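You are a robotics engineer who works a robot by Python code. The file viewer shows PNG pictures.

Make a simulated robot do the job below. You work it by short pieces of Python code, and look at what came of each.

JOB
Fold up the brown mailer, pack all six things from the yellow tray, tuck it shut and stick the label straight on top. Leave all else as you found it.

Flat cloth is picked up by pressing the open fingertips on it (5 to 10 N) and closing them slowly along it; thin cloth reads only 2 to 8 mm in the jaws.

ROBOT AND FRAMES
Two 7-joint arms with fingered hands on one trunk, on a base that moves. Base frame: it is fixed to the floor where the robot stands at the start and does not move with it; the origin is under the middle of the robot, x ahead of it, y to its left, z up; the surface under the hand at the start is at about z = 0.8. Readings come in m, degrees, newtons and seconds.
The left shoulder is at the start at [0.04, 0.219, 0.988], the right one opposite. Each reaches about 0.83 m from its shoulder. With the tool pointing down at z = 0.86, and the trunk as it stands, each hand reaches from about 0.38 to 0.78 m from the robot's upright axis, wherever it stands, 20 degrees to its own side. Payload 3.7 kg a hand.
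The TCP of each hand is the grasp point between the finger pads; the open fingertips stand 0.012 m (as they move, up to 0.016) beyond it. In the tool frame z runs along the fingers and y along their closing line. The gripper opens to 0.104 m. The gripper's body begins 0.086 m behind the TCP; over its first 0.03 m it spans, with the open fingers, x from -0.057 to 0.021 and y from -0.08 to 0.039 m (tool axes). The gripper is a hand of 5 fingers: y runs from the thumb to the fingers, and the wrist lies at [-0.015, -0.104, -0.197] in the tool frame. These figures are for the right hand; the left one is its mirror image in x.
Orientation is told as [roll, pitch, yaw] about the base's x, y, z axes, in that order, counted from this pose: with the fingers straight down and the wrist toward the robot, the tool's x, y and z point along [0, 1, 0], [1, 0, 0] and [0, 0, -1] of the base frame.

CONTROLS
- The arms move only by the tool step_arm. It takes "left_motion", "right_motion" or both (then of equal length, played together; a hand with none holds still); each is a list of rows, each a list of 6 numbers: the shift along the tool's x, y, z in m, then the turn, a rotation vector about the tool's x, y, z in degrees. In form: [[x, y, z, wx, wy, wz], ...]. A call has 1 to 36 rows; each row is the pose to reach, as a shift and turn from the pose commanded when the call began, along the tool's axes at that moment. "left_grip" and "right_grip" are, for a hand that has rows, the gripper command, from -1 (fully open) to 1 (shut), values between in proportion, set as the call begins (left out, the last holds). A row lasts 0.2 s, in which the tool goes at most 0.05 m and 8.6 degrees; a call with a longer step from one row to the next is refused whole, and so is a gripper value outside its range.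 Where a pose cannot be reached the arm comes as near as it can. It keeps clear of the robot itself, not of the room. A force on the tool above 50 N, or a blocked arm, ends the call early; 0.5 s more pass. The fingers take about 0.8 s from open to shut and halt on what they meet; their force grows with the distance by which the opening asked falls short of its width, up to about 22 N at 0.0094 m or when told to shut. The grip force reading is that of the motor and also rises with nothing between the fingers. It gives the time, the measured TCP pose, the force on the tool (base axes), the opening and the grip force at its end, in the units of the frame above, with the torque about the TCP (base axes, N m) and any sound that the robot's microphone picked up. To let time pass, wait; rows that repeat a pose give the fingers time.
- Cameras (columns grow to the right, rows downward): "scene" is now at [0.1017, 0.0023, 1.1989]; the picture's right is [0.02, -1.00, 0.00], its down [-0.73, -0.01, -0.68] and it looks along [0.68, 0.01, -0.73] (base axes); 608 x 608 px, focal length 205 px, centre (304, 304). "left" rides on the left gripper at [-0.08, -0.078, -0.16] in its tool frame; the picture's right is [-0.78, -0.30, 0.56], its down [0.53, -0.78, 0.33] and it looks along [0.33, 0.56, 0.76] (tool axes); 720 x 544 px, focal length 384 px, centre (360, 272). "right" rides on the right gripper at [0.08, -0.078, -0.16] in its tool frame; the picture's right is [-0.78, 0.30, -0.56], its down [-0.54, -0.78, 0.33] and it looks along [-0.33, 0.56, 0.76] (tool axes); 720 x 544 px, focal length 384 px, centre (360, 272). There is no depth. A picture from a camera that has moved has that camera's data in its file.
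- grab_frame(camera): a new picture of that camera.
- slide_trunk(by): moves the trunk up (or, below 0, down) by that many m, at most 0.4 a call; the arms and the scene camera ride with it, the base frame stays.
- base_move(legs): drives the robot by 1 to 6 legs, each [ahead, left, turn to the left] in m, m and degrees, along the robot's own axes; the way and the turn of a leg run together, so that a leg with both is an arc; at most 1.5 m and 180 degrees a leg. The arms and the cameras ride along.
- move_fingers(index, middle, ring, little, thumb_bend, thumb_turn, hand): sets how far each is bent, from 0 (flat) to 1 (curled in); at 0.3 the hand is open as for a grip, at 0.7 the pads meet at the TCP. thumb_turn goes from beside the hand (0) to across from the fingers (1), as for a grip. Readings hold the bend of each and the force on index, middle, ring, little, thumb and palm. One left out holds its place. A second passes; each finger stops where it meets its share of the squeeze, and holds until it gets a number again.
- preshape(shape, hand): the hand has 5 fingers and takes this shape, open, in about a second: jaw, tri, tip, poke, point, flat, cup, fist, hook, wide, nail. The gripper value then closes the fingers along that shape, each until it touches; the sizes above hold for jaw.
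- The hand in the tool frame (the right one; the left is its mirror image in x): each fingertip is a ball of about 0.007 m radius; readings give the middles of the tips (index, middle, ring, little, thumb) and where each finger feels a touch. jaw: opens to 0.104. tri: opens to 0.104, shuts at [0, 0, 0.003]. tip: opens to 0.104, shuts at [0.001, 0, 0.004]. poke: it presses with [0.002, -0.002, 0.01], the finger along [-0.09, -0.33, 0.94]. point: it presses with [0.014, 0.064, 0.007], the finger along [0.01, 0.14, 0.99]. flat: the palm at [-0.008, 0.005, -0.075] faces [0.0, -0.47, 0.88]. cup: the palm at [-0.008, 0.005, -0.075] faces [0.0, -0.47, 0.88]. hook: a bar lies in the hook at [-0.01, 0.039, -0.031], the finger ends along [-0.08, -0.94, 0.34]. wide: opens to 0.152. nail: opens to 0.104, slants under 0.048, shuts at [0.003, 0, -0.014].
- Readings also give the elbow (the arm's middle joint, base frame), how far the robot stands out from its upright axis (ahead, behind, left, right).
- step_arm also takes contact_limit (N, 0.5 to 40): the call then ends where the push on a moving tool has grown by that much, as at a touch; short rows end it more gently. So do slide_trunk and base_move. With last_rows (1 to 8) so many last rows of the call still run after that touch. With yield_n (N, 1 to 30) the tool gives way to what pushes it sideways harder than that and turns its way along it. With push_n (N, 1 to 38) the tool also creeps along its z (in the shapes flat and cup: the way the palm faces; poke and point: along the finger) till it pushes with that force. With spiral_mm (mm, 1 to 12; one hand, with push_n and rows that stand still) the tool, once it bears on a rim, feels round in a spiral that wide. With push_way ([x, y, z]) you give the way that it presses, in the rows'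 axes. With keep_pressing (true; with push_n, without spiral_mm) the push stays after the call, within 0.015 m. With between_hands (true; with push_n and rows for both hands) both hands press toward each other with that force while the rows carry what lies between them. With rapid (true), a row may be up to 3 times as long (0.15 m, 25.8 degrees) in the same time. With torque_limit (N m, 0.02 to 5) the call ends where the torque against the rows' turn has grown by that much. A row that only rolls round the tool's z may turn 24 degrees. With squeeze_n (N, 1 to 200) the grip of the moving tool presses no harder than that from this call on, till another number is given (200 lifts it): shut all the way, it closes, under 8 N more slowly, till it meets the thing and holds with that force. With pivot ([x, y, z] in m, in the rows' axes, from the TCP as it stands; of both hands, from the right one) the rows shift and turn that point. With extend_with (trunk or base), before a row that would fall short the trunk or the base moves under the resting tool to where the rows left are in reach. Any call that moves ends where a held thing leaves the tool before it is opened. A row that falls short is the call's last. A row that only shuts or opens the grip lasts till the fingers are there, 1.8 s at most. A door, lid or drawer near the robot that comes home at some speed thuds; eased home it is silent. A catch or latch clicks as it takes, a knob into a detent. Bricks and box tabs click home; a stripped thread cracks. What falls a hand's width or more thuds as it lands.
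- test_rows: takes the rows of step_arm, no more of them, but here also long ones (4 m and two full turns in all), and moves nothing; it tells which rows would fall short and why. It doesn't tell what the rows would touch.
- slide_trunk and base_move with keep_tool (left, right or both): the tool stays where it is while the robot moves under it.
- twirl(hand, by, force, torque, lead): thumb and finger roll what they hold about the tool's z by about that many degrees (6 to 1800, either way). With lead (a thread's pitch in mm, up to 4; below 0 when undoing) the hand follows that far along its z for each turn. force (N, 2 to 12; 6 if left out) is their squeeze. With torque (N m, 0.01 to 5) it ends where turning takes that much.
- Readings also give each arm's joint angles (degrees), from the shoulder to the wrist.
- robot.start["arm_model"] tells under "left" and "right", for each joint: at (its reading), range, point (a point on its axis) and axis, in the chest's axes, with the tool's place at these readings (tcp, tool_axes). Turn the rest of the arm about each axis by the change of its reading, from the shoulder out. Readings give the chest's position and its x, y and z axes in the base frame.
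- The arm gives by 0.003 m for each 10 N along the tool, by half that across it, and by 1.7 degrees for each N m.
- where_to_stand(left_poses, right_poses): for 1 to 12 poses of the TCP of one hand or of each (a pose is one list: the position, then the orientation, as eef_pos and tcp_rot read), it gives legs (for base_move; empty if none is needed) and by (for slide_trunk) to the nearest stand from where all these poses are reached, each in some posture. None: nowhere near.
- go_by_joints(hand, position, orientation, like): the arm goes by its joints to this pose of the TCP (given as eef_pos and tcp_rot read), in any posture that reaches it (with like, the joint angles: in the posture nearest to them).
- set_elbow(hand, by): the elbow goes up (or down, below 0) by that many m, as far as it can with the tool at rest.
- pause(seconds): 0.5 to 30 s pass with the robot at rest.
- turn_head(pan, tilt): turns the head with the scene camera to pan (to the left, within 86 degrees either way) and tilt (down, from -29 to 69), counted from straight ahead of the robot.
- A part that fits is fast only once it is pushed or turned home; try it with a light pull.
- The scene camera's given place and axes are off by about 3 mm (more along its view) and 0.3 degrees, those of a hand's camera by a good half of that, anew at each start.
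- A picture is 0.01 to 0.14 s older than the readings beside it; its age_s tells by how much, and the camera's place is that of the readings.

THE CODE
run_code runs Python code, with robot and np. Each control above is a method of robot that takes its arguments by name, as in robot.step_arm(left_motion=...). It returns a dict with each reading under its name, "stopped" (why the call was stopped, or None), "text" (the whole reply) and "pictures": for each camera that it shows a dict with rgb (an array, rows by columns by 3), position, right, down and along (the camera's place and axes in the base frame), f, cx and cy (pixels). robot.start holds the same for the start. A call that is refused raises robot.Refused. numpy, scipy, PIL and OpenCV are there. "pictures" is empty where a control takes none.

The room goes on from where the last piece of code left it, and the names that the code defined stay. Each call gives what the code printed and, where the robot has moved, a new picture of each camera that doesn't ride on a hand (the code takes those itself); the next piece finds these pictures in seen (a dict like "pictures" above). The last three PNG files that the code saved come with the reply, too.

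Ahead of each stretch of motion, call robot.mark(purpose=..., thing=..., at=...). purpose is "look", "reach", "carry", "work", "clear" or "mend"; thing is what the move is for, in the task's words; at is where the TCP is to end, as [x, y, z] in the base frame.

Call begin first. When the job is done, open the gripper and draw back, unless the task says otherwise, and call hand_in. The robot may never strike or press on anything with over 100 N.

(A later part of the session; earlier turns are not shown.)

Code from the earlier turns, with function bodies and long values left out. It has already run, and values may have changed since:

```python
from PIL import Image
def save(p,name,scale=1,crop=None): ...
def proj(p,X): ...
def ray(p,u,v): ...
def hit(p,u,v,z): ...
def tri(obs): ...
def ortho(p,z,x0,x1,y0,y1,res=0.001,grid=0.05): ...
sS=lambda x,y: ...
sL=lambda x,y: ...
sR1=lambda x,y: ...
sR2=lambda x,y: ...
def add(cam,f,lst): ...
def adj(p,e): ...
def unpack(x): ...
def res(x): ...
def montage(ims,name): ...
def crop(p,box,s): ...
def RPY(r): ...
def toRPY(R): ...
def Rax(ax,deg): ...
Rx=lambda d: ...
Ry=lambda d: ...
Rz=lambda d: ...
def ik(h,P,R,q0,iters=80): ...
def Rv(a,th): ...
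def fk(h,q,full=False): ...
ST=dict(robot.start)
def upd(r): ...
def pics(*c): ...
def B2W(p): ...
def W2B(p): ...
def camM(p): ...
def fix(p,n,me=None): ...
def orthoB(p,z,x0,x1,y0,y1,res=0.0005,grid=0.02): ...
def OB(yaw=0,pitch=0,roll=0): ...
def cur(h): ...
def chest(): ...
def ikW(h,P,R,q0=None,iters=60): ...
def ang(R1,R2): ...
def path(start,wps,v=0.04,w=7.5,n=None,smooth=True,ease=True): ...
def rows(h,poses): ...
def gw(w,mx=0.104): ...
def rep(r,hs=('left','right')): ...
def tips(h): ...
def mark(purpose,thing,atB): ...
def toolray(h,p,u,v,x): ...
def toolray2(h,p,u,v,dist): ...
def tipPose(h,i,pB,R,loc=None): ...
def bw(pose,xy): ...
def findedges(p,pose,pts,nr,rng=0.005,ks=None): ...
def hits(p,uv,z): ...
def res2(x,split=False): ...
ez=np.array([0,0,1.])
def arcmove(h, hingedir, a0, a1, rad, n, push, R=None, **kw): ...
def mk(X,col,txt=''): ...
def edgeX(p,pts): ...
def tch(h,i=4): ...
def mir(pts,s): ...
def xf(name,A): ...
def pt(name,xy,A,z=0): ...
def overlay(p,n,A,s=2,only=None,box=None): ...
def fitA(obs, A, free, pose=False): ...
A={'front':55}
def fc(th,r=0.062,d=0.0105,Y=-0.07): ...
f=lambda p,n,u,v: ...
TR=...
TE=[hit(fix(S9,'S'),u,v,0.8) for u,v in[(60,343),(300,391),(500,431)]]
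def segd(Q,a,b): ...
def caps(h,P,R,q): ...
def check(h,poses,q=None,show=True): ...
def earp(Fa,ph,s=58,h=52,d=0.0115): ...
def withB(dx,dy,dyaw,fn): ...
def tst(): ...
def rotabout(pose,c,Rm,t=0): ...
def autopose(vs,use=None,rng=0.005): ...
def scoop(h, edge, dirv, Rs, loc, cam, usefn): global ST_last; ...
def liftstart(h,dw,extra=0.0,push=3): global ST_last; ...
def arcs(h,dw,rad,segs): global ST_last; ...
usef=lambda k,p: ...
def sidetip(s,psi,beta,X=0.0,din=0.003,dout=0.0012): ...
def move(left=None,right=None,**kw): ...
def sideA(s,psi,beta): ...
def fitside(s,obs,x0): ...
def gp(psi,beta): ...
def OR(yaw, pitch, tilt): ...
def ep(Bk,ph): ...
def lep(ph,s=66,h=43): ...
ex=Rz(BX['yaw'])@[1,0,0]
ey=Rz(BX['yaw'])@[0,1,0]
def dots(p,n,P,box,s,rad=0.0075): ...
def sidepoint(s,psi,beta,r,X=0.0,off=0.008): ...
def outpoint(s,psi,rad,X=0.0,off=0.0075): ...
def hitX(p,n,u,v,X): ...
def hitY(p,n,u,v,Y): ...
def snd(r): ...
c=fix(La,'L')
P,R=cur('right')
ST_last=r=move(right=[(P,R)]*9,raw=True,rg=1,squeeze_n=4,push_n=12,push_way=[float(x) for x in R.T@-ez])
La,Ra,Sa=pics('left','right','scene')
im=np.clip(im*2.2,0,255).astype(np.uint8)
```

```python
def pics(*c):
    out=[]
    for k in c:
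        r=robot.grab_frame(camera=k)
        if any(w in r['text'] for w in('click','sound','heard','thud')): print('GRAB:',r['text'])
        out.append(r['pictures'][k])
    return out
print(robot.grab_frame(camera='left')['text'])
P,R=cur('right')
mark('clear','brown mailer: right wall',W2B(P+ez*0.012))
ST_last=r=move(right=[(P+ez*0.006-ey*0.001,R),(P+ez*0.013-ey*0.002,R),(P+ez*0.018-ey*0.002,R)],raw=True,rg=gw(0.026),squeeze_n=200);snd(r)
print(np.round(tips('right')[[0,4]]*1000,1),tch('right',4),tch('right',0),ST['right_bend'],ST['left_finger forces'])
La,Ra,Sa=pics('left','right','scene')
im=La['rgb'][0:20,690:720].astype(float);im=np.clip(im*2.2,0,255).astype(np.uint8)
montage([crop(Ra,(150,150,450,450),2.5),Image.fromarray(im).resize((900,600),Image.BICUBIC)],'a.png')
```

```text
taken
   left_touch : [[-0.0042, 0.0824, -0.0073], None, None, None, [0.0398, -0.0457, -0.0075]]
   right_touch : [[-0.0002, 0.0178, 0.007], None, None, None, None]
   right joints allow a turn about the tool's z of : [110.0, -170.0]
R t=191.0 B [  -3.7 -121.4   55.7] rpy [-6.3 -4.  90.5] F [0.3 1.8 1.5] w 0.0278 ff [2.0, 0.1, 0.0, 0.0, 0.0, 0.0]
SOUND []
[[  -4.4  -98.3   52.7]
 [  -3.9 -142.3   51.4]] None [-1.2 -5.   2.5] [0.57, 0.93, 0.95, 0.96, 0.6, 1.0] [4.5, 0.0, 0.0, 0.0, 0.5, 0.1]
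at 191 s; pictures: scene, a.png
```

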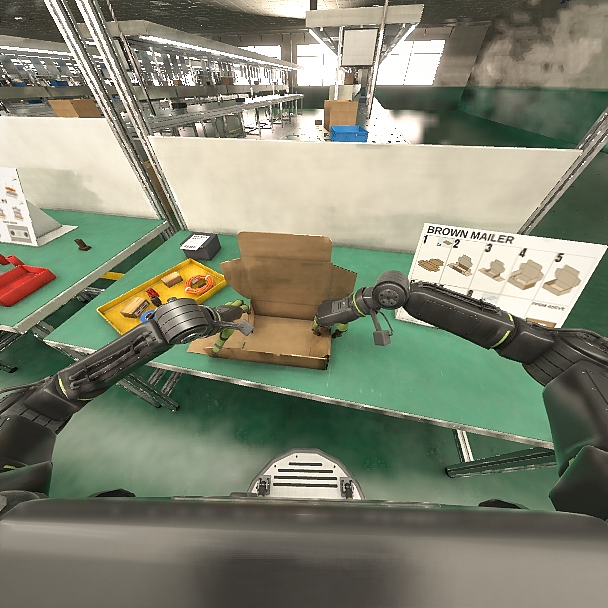

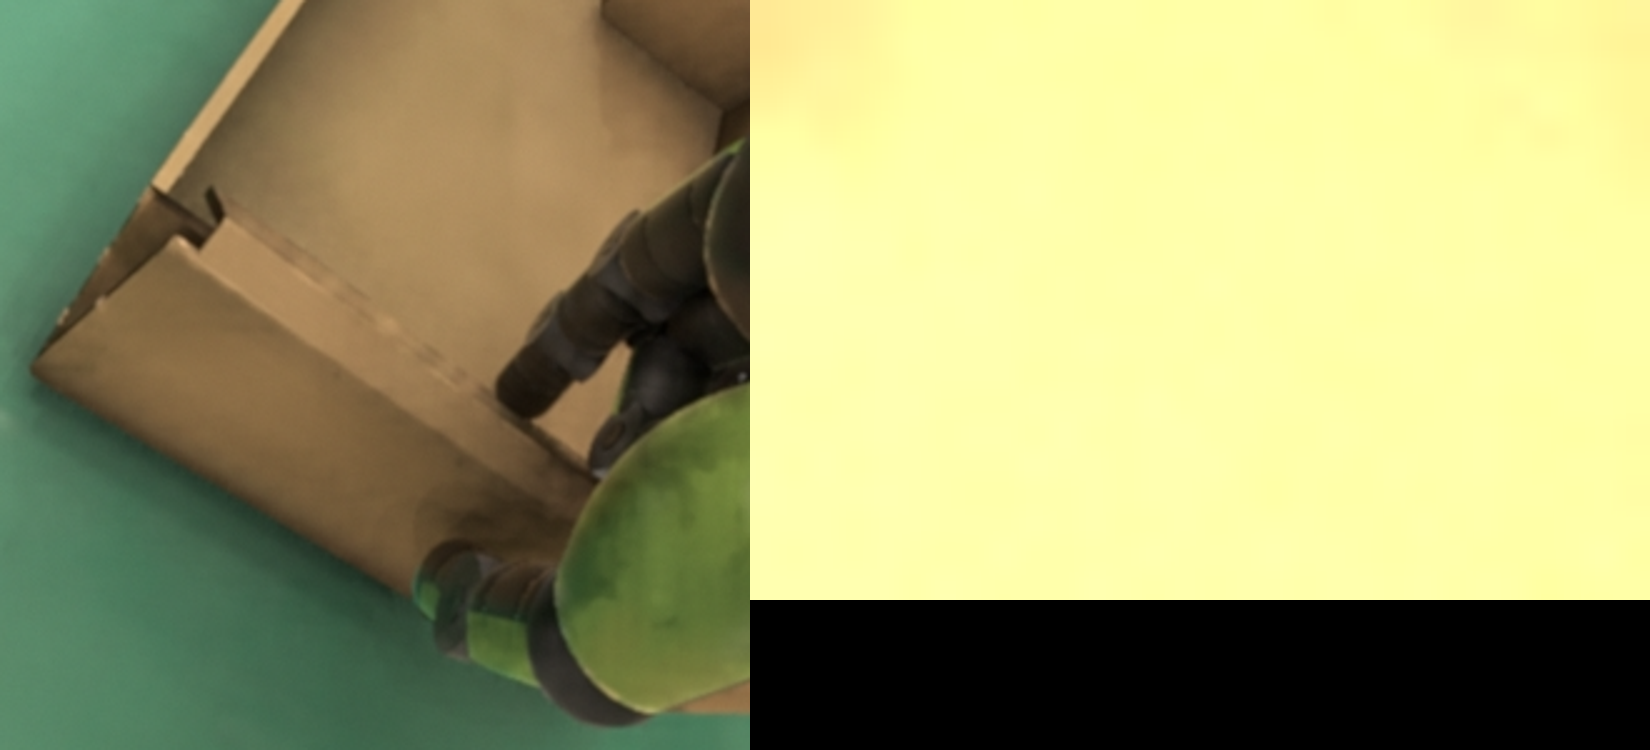

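```python
crop(La,(600,0,720,110),8).save('a.png')
crop(Sa,(280,290,350,380),11).save('b.png')
```

```text
at 191 s; pictures: a.png, b.png
```

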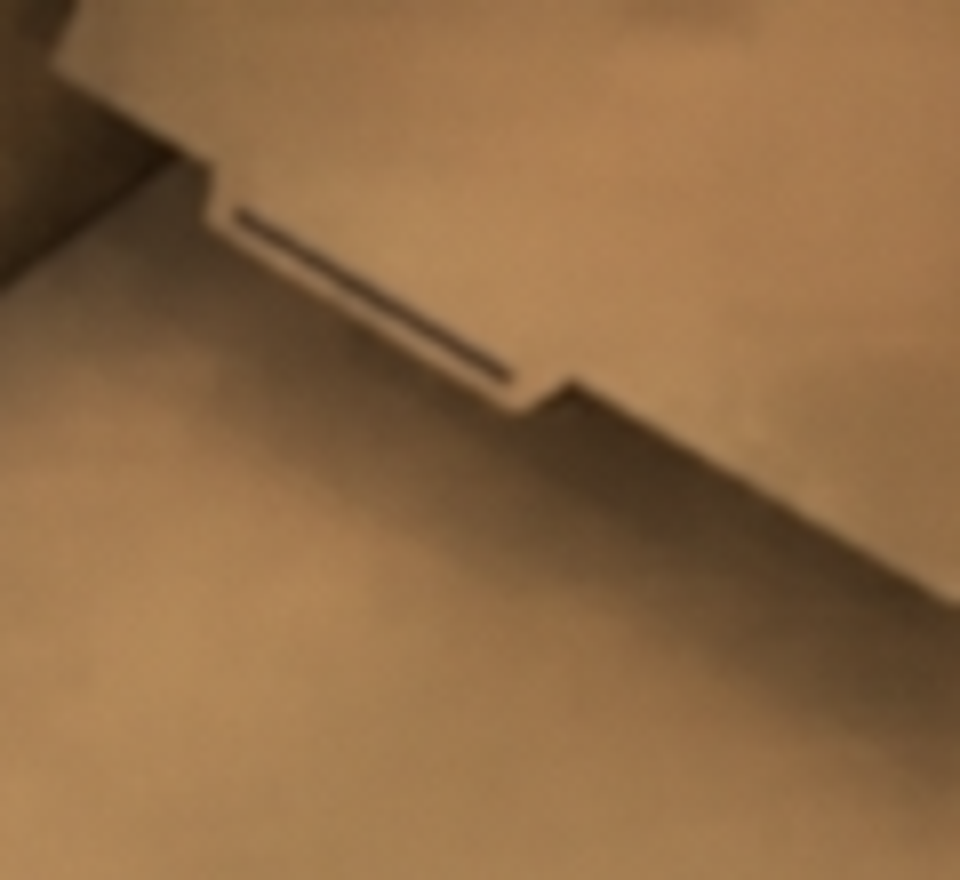

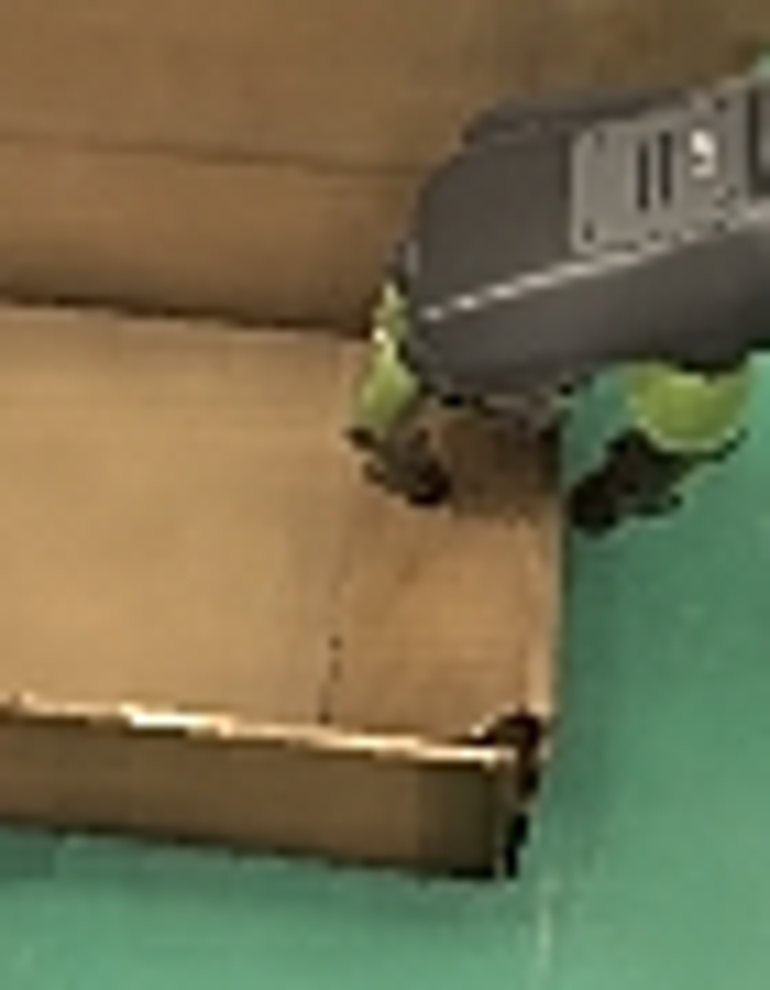

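```python
P,R=cur('right');T=B2W([-0.003,-0.1225,0.047])
mark('mend','brown mailer: press right inner wall against the ears',[-0.003,-0.1225,0.047])
ST_last=r=move(right=[(P+(T-P)*min(1,(k+1)/4),R) for k in range(11)],raw=True,rg=1,squeeze_n=8);snd(r)
print(np.round(tips('right')[[0,4]]*1000,1),tch('right',4),tch('right',0),ST['right_bend'],ST['left_finger forces'])
La,Ra=pics('left','right')
def foot(La):
    im=La['rgb'][0:20,690:720].astype(float);im=np.clip(im*2.2,0,255).astype(np.uint8);return Image.fromarray(im).resize((900,600),Image.BICUBIC)
montage([crop(Ra,(205,190,285,260),9),foot(La)],'a.png')
```

```text
left_mean force : [-1.09, 0.11, 4.28]
   left_touch : [[-0.0047, 0.0814, -0.0072], None, None, None, [0.0423, -0.0458, -0.0084]]
   right_mean force : [0.68, -2.16, 4.18]
   right_touch : [[0.0012, 0.0059, 0.0032], None, None, None, [0.0, -0.0043, 0.0022]]
   right joints allow a turn about the tool's z of : [110.0, -170.0]
R t=193.5 B [  -1.9 -126.1   48.2] rpy [-6.2 -3.7 90.6] F [ 0.6 -3.3  3. ] w 0.0142 ff [2.8, 0.2, 0.0, 0.0, 6.2, 0.0]
SOUND []
[[  -2.7 -114.1   45.9]
 [  -1.2 -136.1   45.9]] [0.4 5.8 0.5] [ 0.1 -6.   0.2] [0.67, 1.0, 1.0, 1.0, 0.66, 1.0] [4.4, 0.0, 0.0, 0.1, 0.6, 0.0]
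at 194 s; pictures: scene, a.png
```

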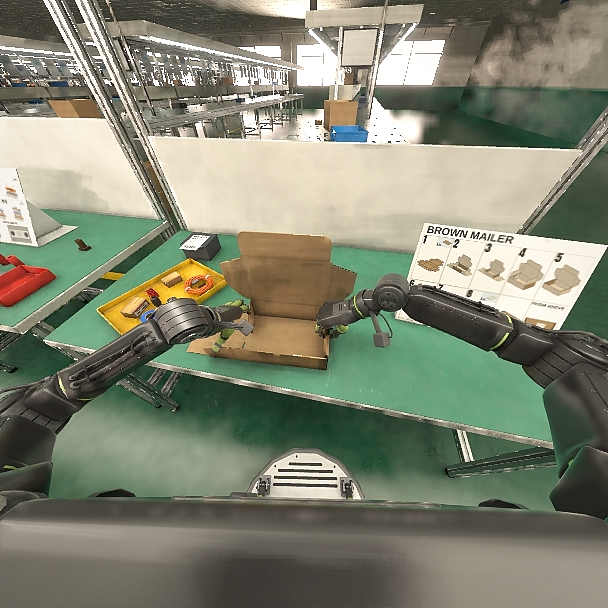

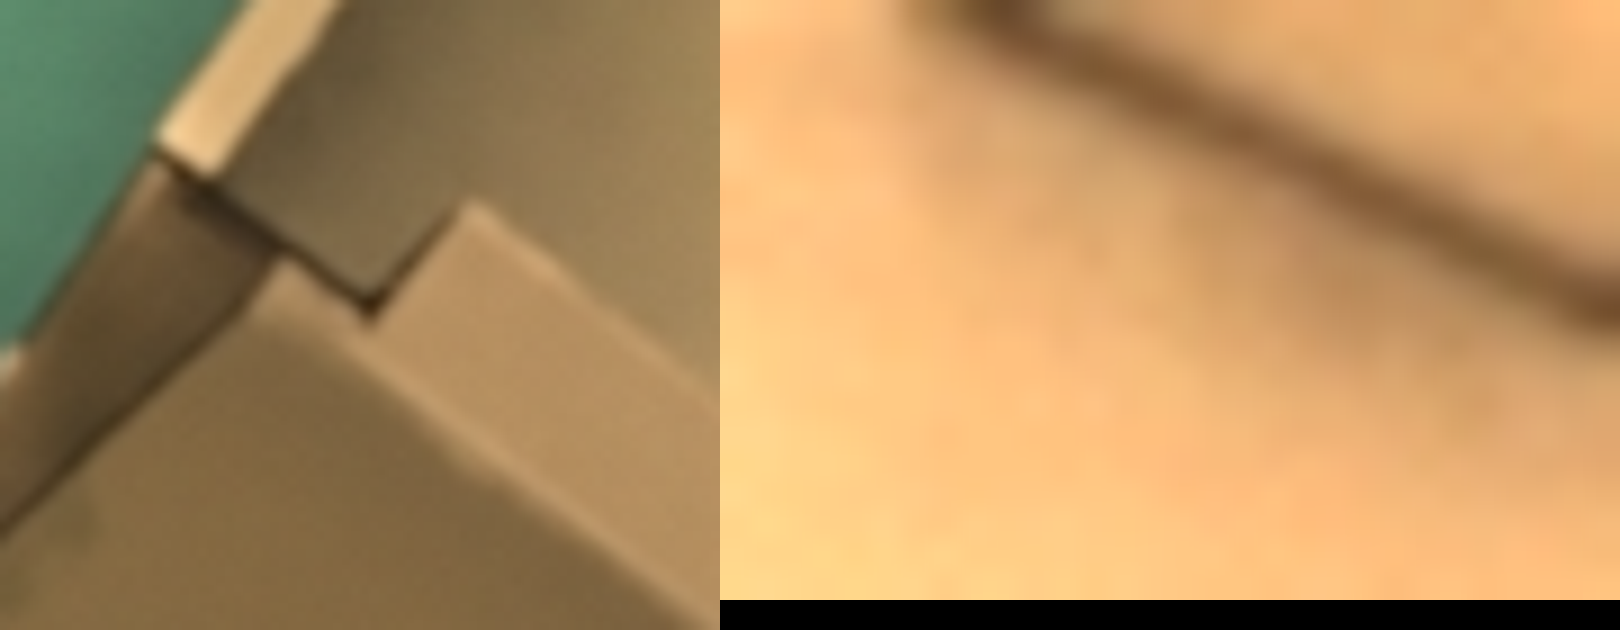

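```python
P,R=cur('right')
mark('work','brown mailer: press right wall tabs home',[-0.003,-0.124,0.041])
ST_last=r=move(right=[(P+ey*0.0004*min(k+1,5),R) for k in range(12)],raw=True,push_n=32,push_way=[float(x) for x in R.T@-ez]);snd(r)
print(np.round(tips('right')[[0,4]]*1000,1),tch('right',4),tch('right',0),ST['right_bend'],ST['left_finger forces'])
La,Ra=pics('left','right')
montage([crop(Ra,(205,190,285,260),9),foot(La)],'a.png')
```

```text
STOPPED: stopped in row 4 (left hand): the held thing left the tool; the commanded pose is now the measured one
   left_touch : [[-0.0047, 0.0804, -0.0068], None, None, None, None]
   right_touch : [[0.0017, 0.0041, 0.002], [-0.0083, 0.0045, -0.0301], None, None, [0.0009, -0.0055, 0.0012]]
   right joints allow a turn about the tool's z of : [110.0, -170.0]
   stopped in row 4 (left hand) : the held thing left the tool; the commanded pose is now the measured one
R t=194.7 B [   0.9 -123.8   45.5] rpy [-7.  -4.  90.5] F [-1.3 -2.3  3.5] w 0.0143 ff [2.7, 4.6, 0.1, 0.0, 5.6, 0.0]
SOUND []
[[ 3.000e-01 -1.146e+02  4.360e+01]
 [-1.000e-01 -1.357e+02  4.220e+01]] [-0.5  6.5 -1.1] [ 0.8 -5.  -0.5] [0.7, 1.0, 1.0, 1.0, 0.66, 1.0] [2.6, 0.0, 0.0, 0.0, 0.3, 0.0]
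at 195 s; pictures: scene, a.png
```

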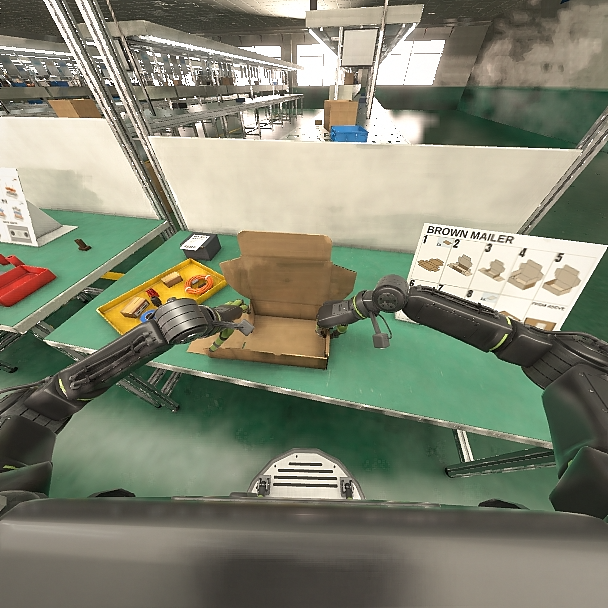

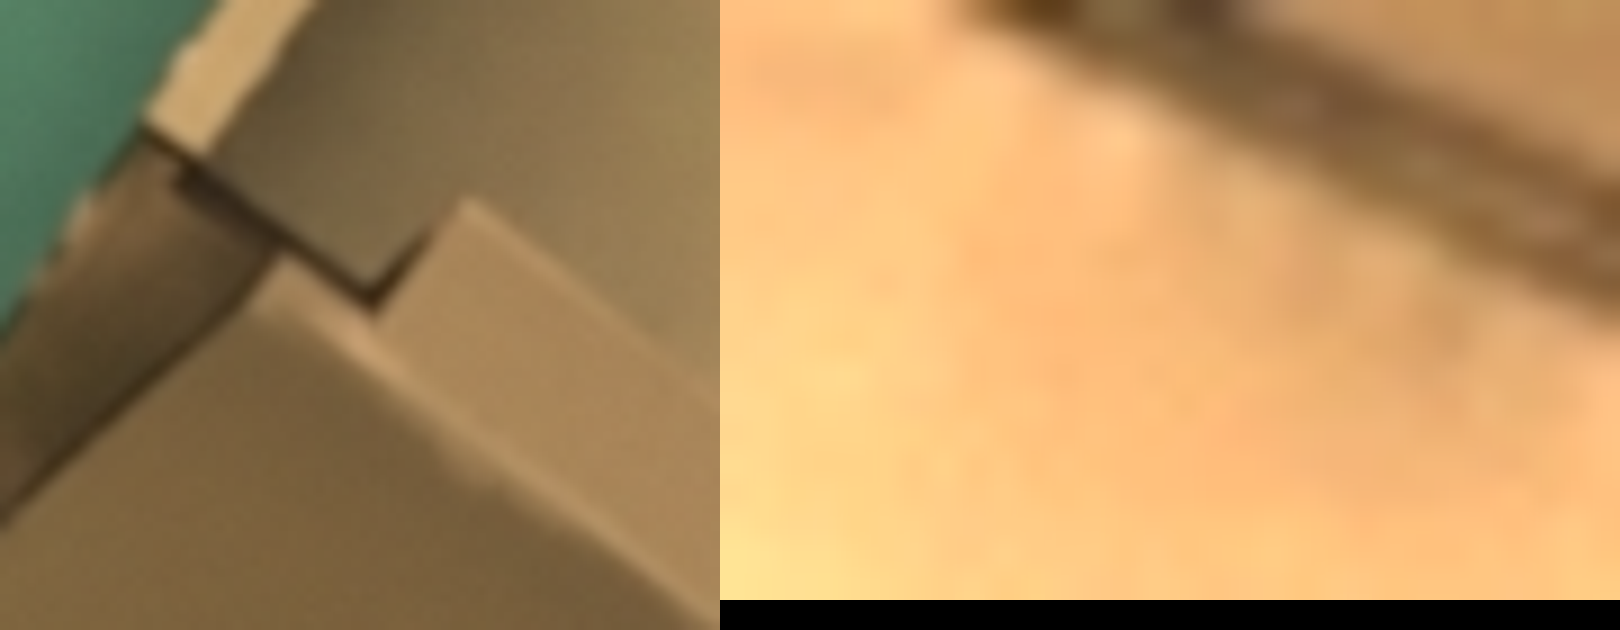

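```python
mark('clear','brown mailer: front wall',W2B(cur('left')[0]))
ST_last=r=upd(robot.move_fingers(thumb_bend=0.12,hand='left'));snd(r);print(ST['left_finger forces'],np.round(tips('left')[[0,4]]*1000,1))
P,R=cur('right')
mark('work','brown mailer: press right wall tabs home',[0.0,-0.123,0.041])
ST_last=r=move(right=[(P,R) for k in range(12)],raw=True,push_n=32,push_way=[float(x) for x in R.T@-ez]);snd(r)
print(np.round(tips('right')[[0,4]]*1000,1),tch('right',4),tch('right',0),ST['right_bend'],ST['left_finger forces'])
La,Ra=pics('left','right')
montage([crop(Ra,(205,190,285,260),9),foot(La)],'a.png')
```

```text
SOUND []
[2.9, 0.1, 0.0, 0.0, 0.0, 0.1] [[  36.   115.1   72.2]
 [-109.2  155.9   71.7]]
   left_mean force : [0.76, 0.82, 2.08]
   left_touch : [[-0.0044, 0.08, -0.0066], None, None, None, None]
   right_mean force : [0.41, -3.17, 27.54]
   right_touch : [[0.0025, 0.0005, 0.0025], [-0.0099, 0.0019, -0.0327], None, None, [0.0008, -0.008, 0.0032]]
   right joints allow a turn about the tool's z of : [110.0, -170.0]
   heard : click, click
R t=198.5 B [   1.4 -121.9   42.4] rpy [-7.8 -4.5 90.5] F [ 0.6 -3.4 30.9] w 0.0129 ff [2.6, 23.3, 0.1, 0.1, 11.1, 0.0]
SOUND ['heard: click, click']
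[[  -0.2 -114.9   40.3]
 [   0.7 -134.9   37.7]] [-0.5  5.3 -0.3] [ 0.6 -6.3  0.1] [0.71, 1.0, 1.0, 1.0, 0.65, 1.0] [2.0, 0.0, 0.1, 0.0, 0.0, 0.1]
at 199 s; pictures: scene, a.png
```

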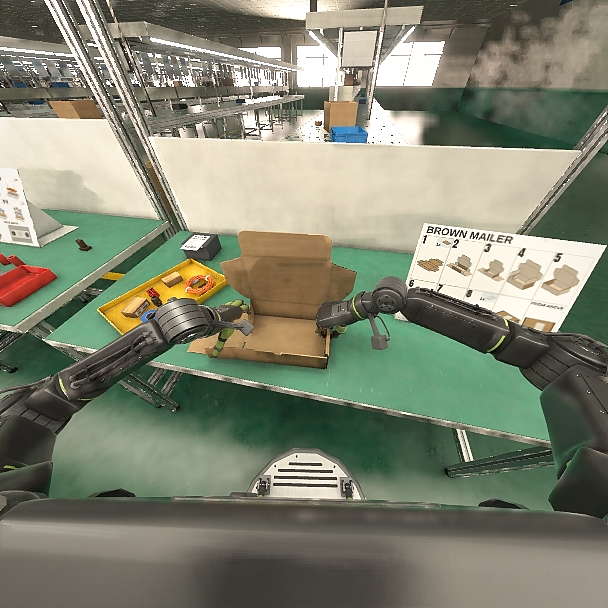

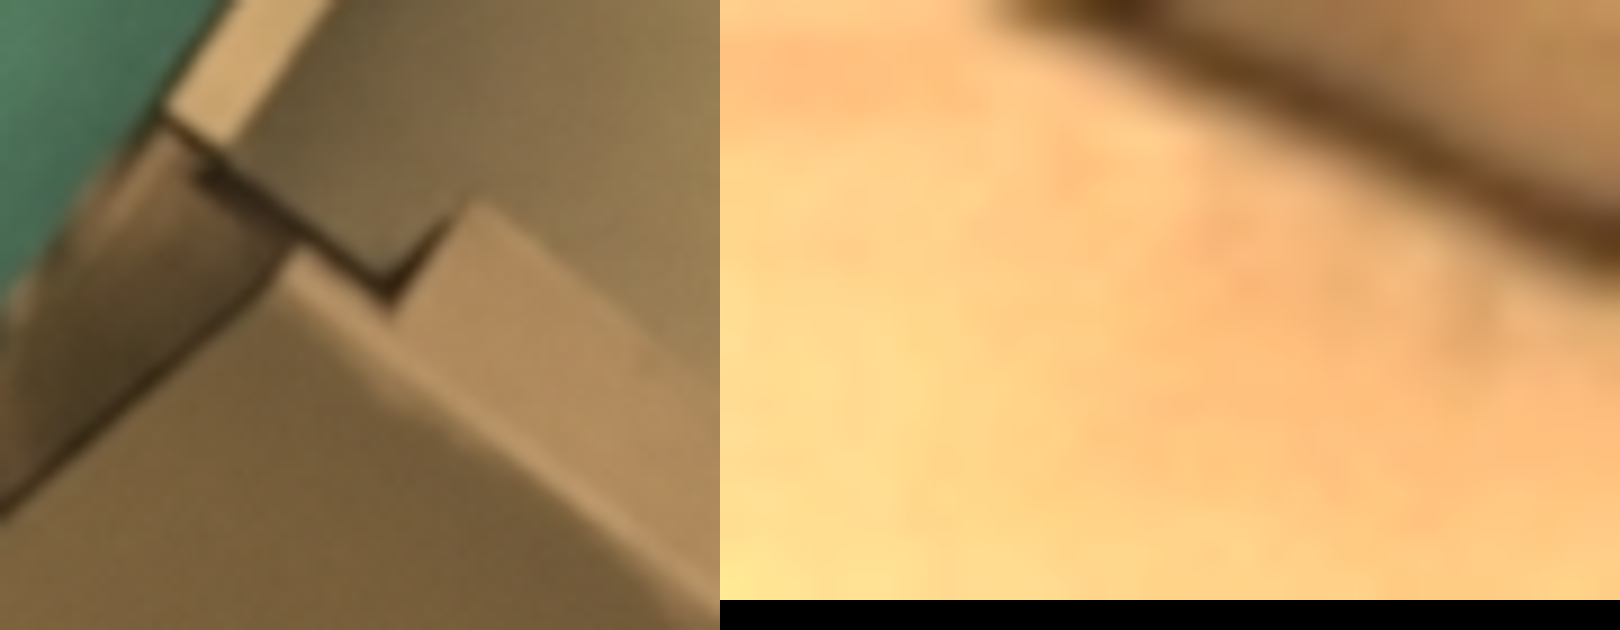

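```python
A.update({'outR':90,'rollR':90,'inR':90,'feR':90,'beR':90,'front':85,'back':89})
La,Ra,Sa=pics('left','right','scene')
c=fix(Sa,'S');print(c['position'])
crop(Sa,(0,300,400,520),3.5).save('a.png')
crop(Sa,(80,215,260,355),7).save('b.png')
print(TR,TE)
```

```text
[ 0.08196865 -0.08394093  1.34042864]
[array([0.47937078, 0.45978849, 0.83924453]), array([0.13307094, 0.50697781, 0.835     ]), array([0.51003297, 0.69362591, 0.835     ])] [array([0.03556152, 0.7433261 , 0.8       ]), array([0.25324263, 0.02004621, 0.8       ]), array([ 0.38726044, -0.42524914,  0.8       ])]
at 199 s; pictures: a.png, b.png
```

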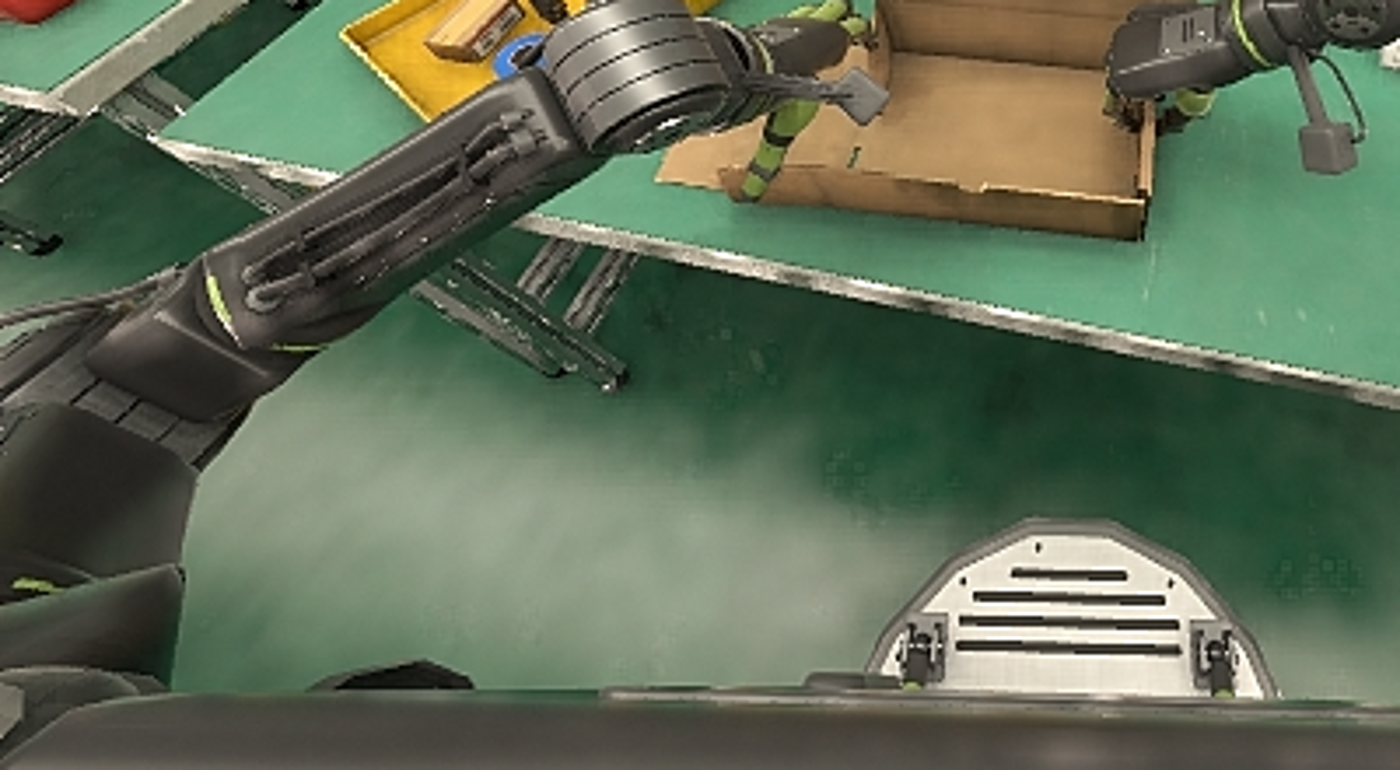

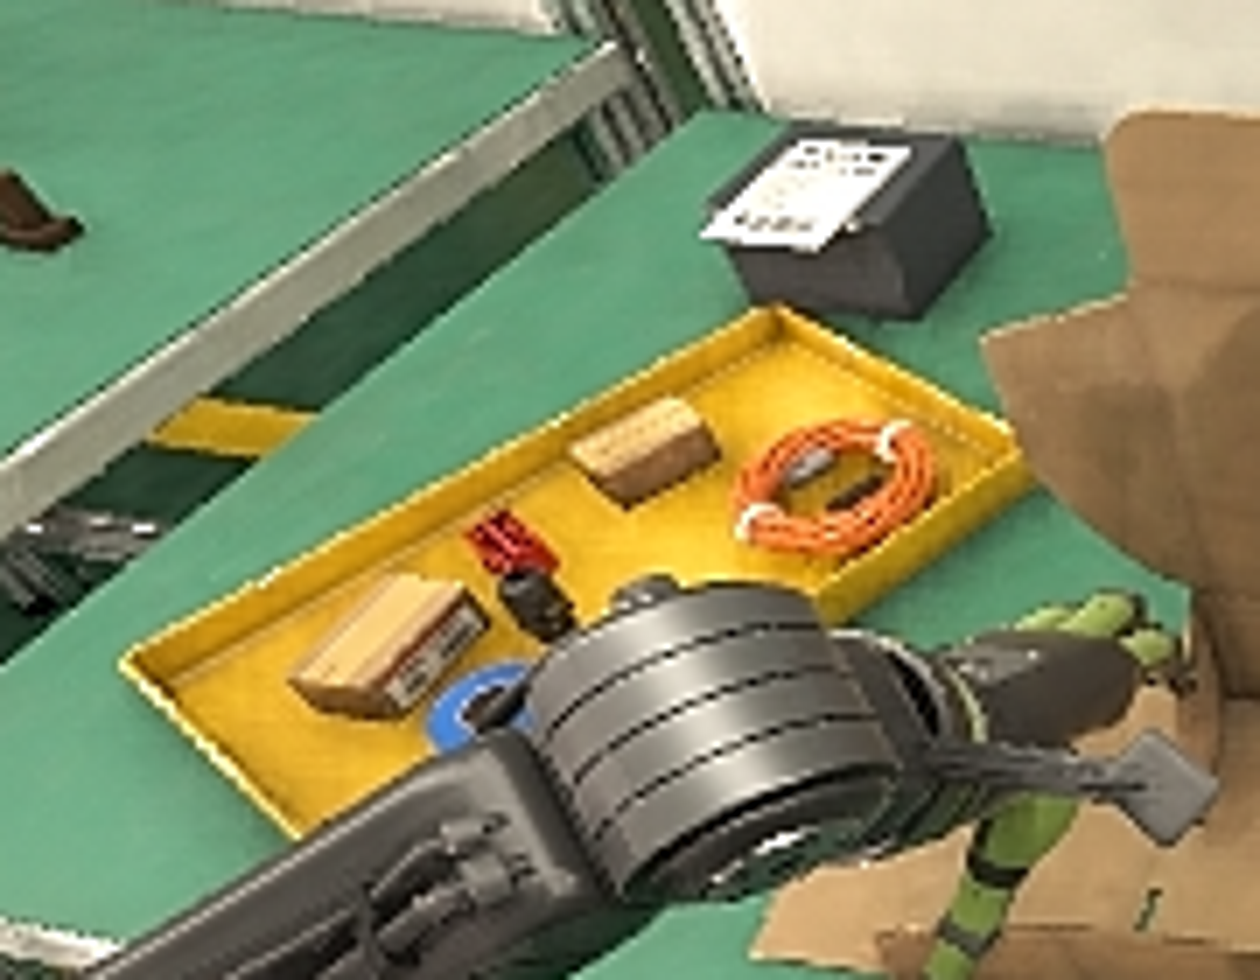

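```python
c=fix(Sa,'S')
nT=np.array([0.957,0.291,0]);tT=np.array([-0.291,0.957,0]);E0=np.array([0.253,0.020,0])
DL=lambda p:np.round([(p-E0)@nT,(p-E0)@tT],3)
print('leg',hit(c,615/3.5,300+385/3.5,0.0),DL(hit(c,615/3.5,300+385/3.5,0.0)))
for z in(0.2,0.3):print('base front',z,np.round(hit(c,1070/3.5,300+520/3.5,z)-[-0.0055,-0.1253,0],3),np.round(hit(c,868/3.5,300+670/3.5,z)-[-0.0055,-0.1253,0],3))
IT=dict(big=(385,640,0.835),tape=(490,715,0.82),black=(535,605,0.825),red=(510,545,0.82),small=(640,440,0.83),coil=(835,490,0.815),label=(770,235,0.875))
for k,(u,v,z) in IT.items():
    p=hit(c,80+u/7,215+v/7,z);IT[k]=p;print(k,np.round(p,3),np.round(W2B(p)*1000),DL(p))
def stand(d,l,hd,zc=1.133):
    p=E0+nT*d+tT*l;return np.array([p[0],p[1],zc]),Rz(hd)
def ikAt(h,P,R,st,q0):
    c,Am=st;q,e,el=ik(h,Am.T@(P-c),Am.T@R,q0,100);return q,e,Am@el+c
qL0=np.array(ST['left_joint angles']);qR0=np.array(ST['right_joint angles'])
print(qL0,qR0)
keyL=[('scoop',B2W([0,0.270,-0.008]),OB(-108,5)),('push50',B2W([-0.005,0.176,0.077]),OR(-90,-50,6)),('final',B2W([0,0.123,0.045]),OR(-90,-4,6)),('big',IT['big'],OB(0,0)),('tape',IT['tape'],OB(0,0)),('coil',IT['coil'],OB(0,0)),('drop',B2W([0,-0.06,0.04]),OB(-30,0))]
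for d,l,hd in[(-0.30,0.16,14),(-0.30,0.24,14),(-0.30,0.24,7),(-0.30,0.30,10)]:
    st=stand(d,l,hd);print(d,l,hd,np.round(st[0],3))
    for nm,P,R in keyL:
        q,e,el=ikAt('left',P,R,st,qL0);print('  ',nm,np.round(q),round(e,3),np.round(el,2))
    q,e,el=ikAt('right',B2W([-0.01,0.09,0.01]),OR(90,0,10),st,qR0);print('   R hold',np.round(q),round(e,3),np.round(el,2))
```

```text
leg [0.05393982 0.78480362 0.        ] [0.032 0.79 ]
base front 0.2 [0.231 0.113 0.2  ] [-0.009  0.256  0.2  ]
base front 0.3 [0.219 0.107 0.3  ] [-0.     0.237  0.3  ]
big [0.227 0.637 0.835] [ 42. 522.  32.] [0.154 0.598]
tape [0.225 0.568 0.82 ] [ 15. 458.  17.] [0.132 0.533]
black [0.279 0.607 0.825] [ 81. 476.  22.] [0.196 0.554]
red [0.304 0.665 0.82 ] [124. 522.  17.] [0.237 0.603]
small [0.388 0.664 0.83 ] [202. 491.  27.] [0.317 0.577]
coil [0.418 0.553 0.815] [192. 377.  12.] [0.313 0.463]
label [0.527 0.694 0.875] [343. 471.  72.] [0.458 0.565]
[ 36.2  50.5 -44.  131.6  35.2 -87.8  52.2] [ 62.2  43.1 -73.5 108.   81.3 -52.4 -28.3]
-0.3 0.16 14 [-0.081  0.086  1.133]
   scoop [ 47.  50. -55.  96.  93. -79. -67.] 0.0 [0.01 0.57 1.  ]
   push50 [ 21.  46. -31.  96. 135. -58. -91.] 0.0 [-0.05  0.55  0.93]
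   final [ 51.  40. -58. 108.  78. -64. -31.] 0.0 [0.06 0.54 0.98]
   big [ 13.  90. -32. 108.  60. -40.  39.] 0.0 [-0.15  0.62  1.13]
   tape [ 11.  86. -32. 119.  45. -48.  55.] 0.0 [-0.15  0.62  1.1 ]
   coil [ 45.  45. -42.  83.  40. -66.  32.] 0.0 [0.02 0.56 0.98]
   drop [ 52.   0. -66.  95.  21. -88.  49.] 0.0 [0.15 0.35 0.94]
   R hold [ 63.  27. -79. 100.  77. -55. -33.] 0.0 [ 0.3  -0.18  1.01]
-0.3 0.24 14 [-0.104  0.162  1.133]
   scoop [ 51.  40. -60.  96.  88. -77. -56.] 0.0 [0.03 0.62 0.98]
   push50 [  87.   45. -127.   99.   41.   43.   25.] 0.0 [0.06 0.65 1.11]
   final [ 55.  27. -63. 103.  70. -64. -22.] 0.0 [0.09 0.57 0.98]
   big [ 18.  79. -32. 118.  47. -57.  50.] 0.0 [-0.16  0.69  1.07]
   tape [ 20.  70. -36. 126.  36. -68.  58.] 0.0 [-0.14  0.68  1.03]
   coil [ 47.  37. -45.  86.  32. -72.  40.] 0.0 [0.03 0.61 0.97]
   drop [ 55. -13. -68.  77.  19. -84.  51.] 0.0 [0.15 0.36 0.97]
   R hold [ 62.  40. -77. 103.  85. -55. -44.] 0.0 [ 0.25 -0.17  1.02]
-0.3 0.24 7 [-0.104  0.162  1.133]
   scoop [ 46.  50. -56. 103.  89. -74. -54.] 0.0 [0.04 0.63 0.99]
   push50 [  80.   58. -117.  104.   32.   37.   28.] 0.0 [0.05 0.66 1.09]
   final [ 52.  36. -60. 109.  69. -63. -18.] 0.0 [0.1  0.58 0.98]
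   big [  7.  99. -35. 122.  43. -40.  70.] 0.0 [-0.12  0.7   1.17]
   tape [  7.  87. -33. 131.  33. -57.  74.] 0.0 [-0.11  0.7   1.11]
   coil [ 41.  47. -41.  93.  34. -72.  44.] 0.0 [0.04 0.62 0.97]
   drop [ 54.  -6. -66.  84.  18. -88.  54.] 0.0 [0.17 0.36 0.96]
   R hold [ 64.  30. -78.  97.  87. -57. -48.] 0.0 [ 0.23 -0.16  1.01]
-0.3 0.3 10 [-0.121  0.22   1.133]
   scoop [ 51.  37. -61.  98.  84. -74. -48.] 0.0 [0.06 0.65 0.98]
   push50 [  82.   44. -119.  101.   45.   33.   20.] 0.0 [0.07 0.69 1.09]
   final [ 56.  22. -64. 100.  64. -64. -16.] 0.0 [0.11 0.59 0.97]
   big [ 17.  77. -32. 125.  40. -64.  60.] 0.0 [-0.13  0.75  1.06]
   tape [ 21.  65. -38. 131.  29. -78.  65.] 0.0 [-0.11  0.73  1.  ]
   coil [ 46.  35. -46.  89.  28. -77.  47.] 0.0 [0.05 0.65 0.96]
   drop [ 58. -20. -68.  65.  18. -81.  53.] 0.0 [0.15 0.36 0.99]
   R hold [ 62.  42. -75. 100.  92. -58. -55.] 0.0 [ 0.21 -0.15  1.02]
at 199 s; pictures: none, as the robot has not moved
```

```python
def earpt(a,s=0.052,Z=0.056,off=0.0095):
    a=np.radians(a);return np.array([-0.090+s*np.sin(a)-off*np.cos(a),0.125+s*np.cos(a)+off*np.sin(a),Z])
THL=np.array([0.0003,-0.0325,0.003])
p0=tipPose('left',4,earpt(-4,off=0.020,Z=0.098),OB(-20,0),THL)
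mark('reach','brown mailer: left front ear',W2B(p0[0]))
P,R=cur('left')
ST_last=r=move(left=[(P+ez*0.025-ex*0.006,R),p0],v=0.03);snd(r)
ST_last=r=upd(robot.preshape(shape='nail',hand='left'));snd(r);rep(r)
print(ST['left_fingertips'])
La,Ra,Sa=pics('left','right','scene')
overlay(La,'L',A,1.5).save('a.png');overlay(Ra,'R',A,1.5).save('b.png')
```

```text
right_touch : [[0.0021, 0.0008, 0.0024], [-0.0093, 0.0021, -0.0328], None, None, [0.0017, -0.0078, 0.0024]]
   left joints allow a turn about the tool's z of : [210.0, -120.0]
L t=200.7 B [-83.6 165.5 101.5] rpy [ -0.3   0.3 -19.9] F [ 0.4 -0.  -0.7] w 0.1341 ff [0.0, 0.0, 0.0, 0.1, 0.1, 0.1]
SOUND []
SOUND []
   right_touch : [[0.0017, 0.0013, 0.002], [-0.0088, 0.0025, -0.0329], None, None, [0.0014, -0.0082, 0.0029]]
L t=201.6 B [-82.9 165.4 101.3] rpy [ -0.3   0.3 -19.9] F [ 0.3 -0.6  0.3] w 0.104 ff [0.0, 0.0, 0.0, 0.0, 0.1, 0.0]
R t=201.6 B [   1.4 -121.7   42.3] rpy [-7.9 -4.2 90.4] F [-0.4 -3.6 31.5] w 0.0127 ff [2.4, 23.5, 0.0, 0.0, 11.2, 0.0]
[[0.0005, 0.0574, 0.0018], [0.0094, -0.0041, -0.0455], [0.0242, -0.0077, -0.0526], [0.0364, -0.0076, -0.056], [0.0019, -0.0605, 0.0013]]
at 202 s; pictures: scene, a.png, b.png
```

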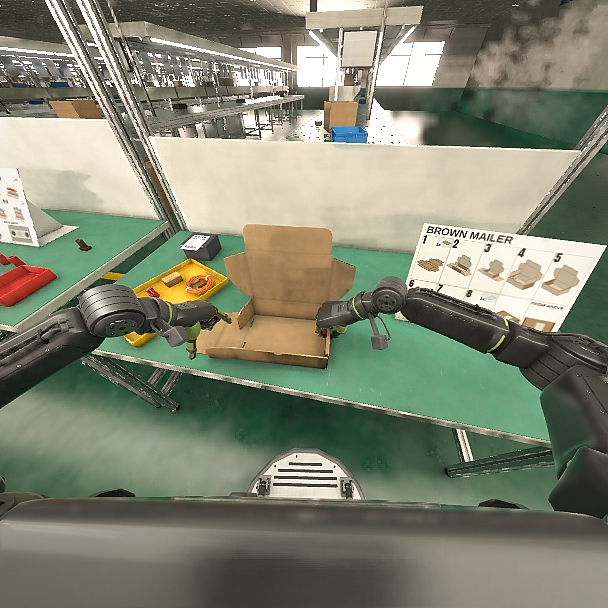

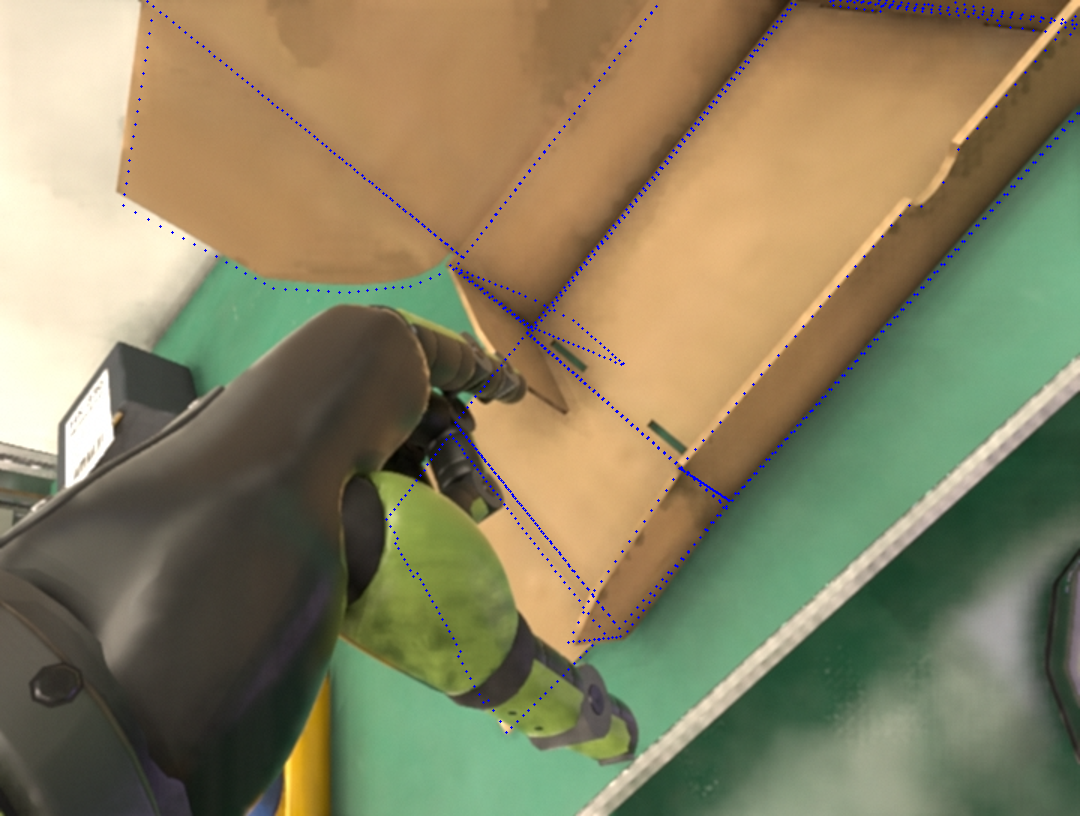

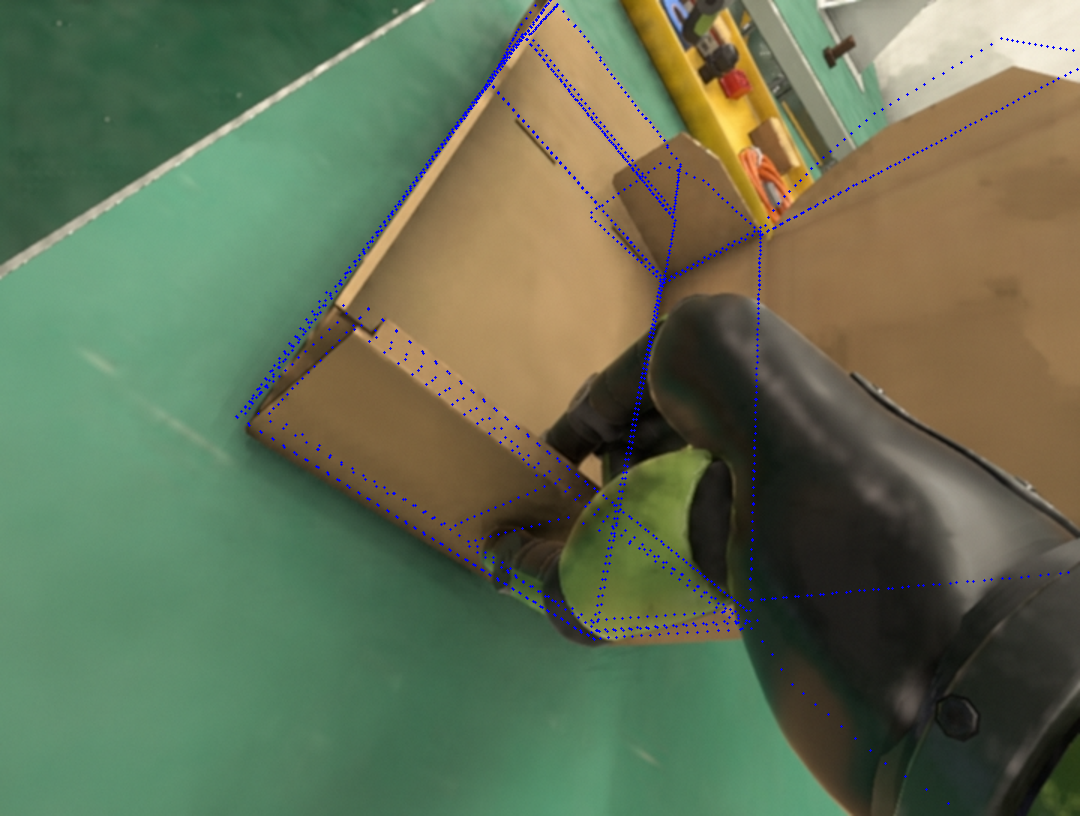

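```python
A['back']=85;A['beL']=72
wp=[tipPose('left',4,earpt(-4,off=0.018,Z=0.060),OB(-24,0),THL)]
for a,yw in[(5,-30),(25,-42),(45,-55),(67,-70),(90,-84),(112,-95),(132,-102)]: wp.append(tipPose('left',4,earpt(a),OB(yw,0),THL))
check('left',wp);move(left=wp,test=True,v=0.02)
mark('work','brown mailer: fold left front ear in',W2B(wp[-1][0]))
ST_last=r=move(left=wp,v=0.018,w=7.5,lg=gw(0.05));snd(r)
print(np.round(tips('left')[[0,4]]*1000,1),tch('left',4))
La,Ra,Sa=pics('left','right','scene');A['feL']=132
overlay(La,'L',A,1.5).save('a.png');overlay(Ra,'R',A,1.5).save('b.png')
```

```text
left {'easel': (np.float64(0.42), 'palm'), 'table': (np.float64(0.128), 'upper')} [ 51.  41. -49. 100.  96. -88. -60.]
14 rows: every row is in reach
left fingertips at the last pose, as now bent (base frame): [[0.306, 0.119, 0.859], [0.306, 0.181, 0.907], [0.321, 0.186, 0.914], [0.333, 0.189, 0.917], [0.29, 0.235, 0.861]]
   left_touch : [None, None, None, None, [-0.0034, -0.0272, -0.0135]]
   right_touch : [[0.0022, 0.0009, 0.002], [-0.0093, 0.0018, -0.0331], None, None, [0.0006, -0.0079, 0.0035]]
   left joints allow a turn about the tool's z of : [140.0, -130.0]
L t=204.8 B [-50.4  65.1  58.6] rpy [ 2.000e-01  1.000e-01 -1.021e+02] F [0.8 1.5 1. ] w 0.0502 ff [0.0, 0.0, 0.0, 0.0, 0.9, 0.1]
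SOUND []
[[-58.2  33.9  70.4]
 [-43.9  97.3  71. ]] [-3.   5.7 -1.2]
at 205 s; pictures: scene, a.png, b.png
```

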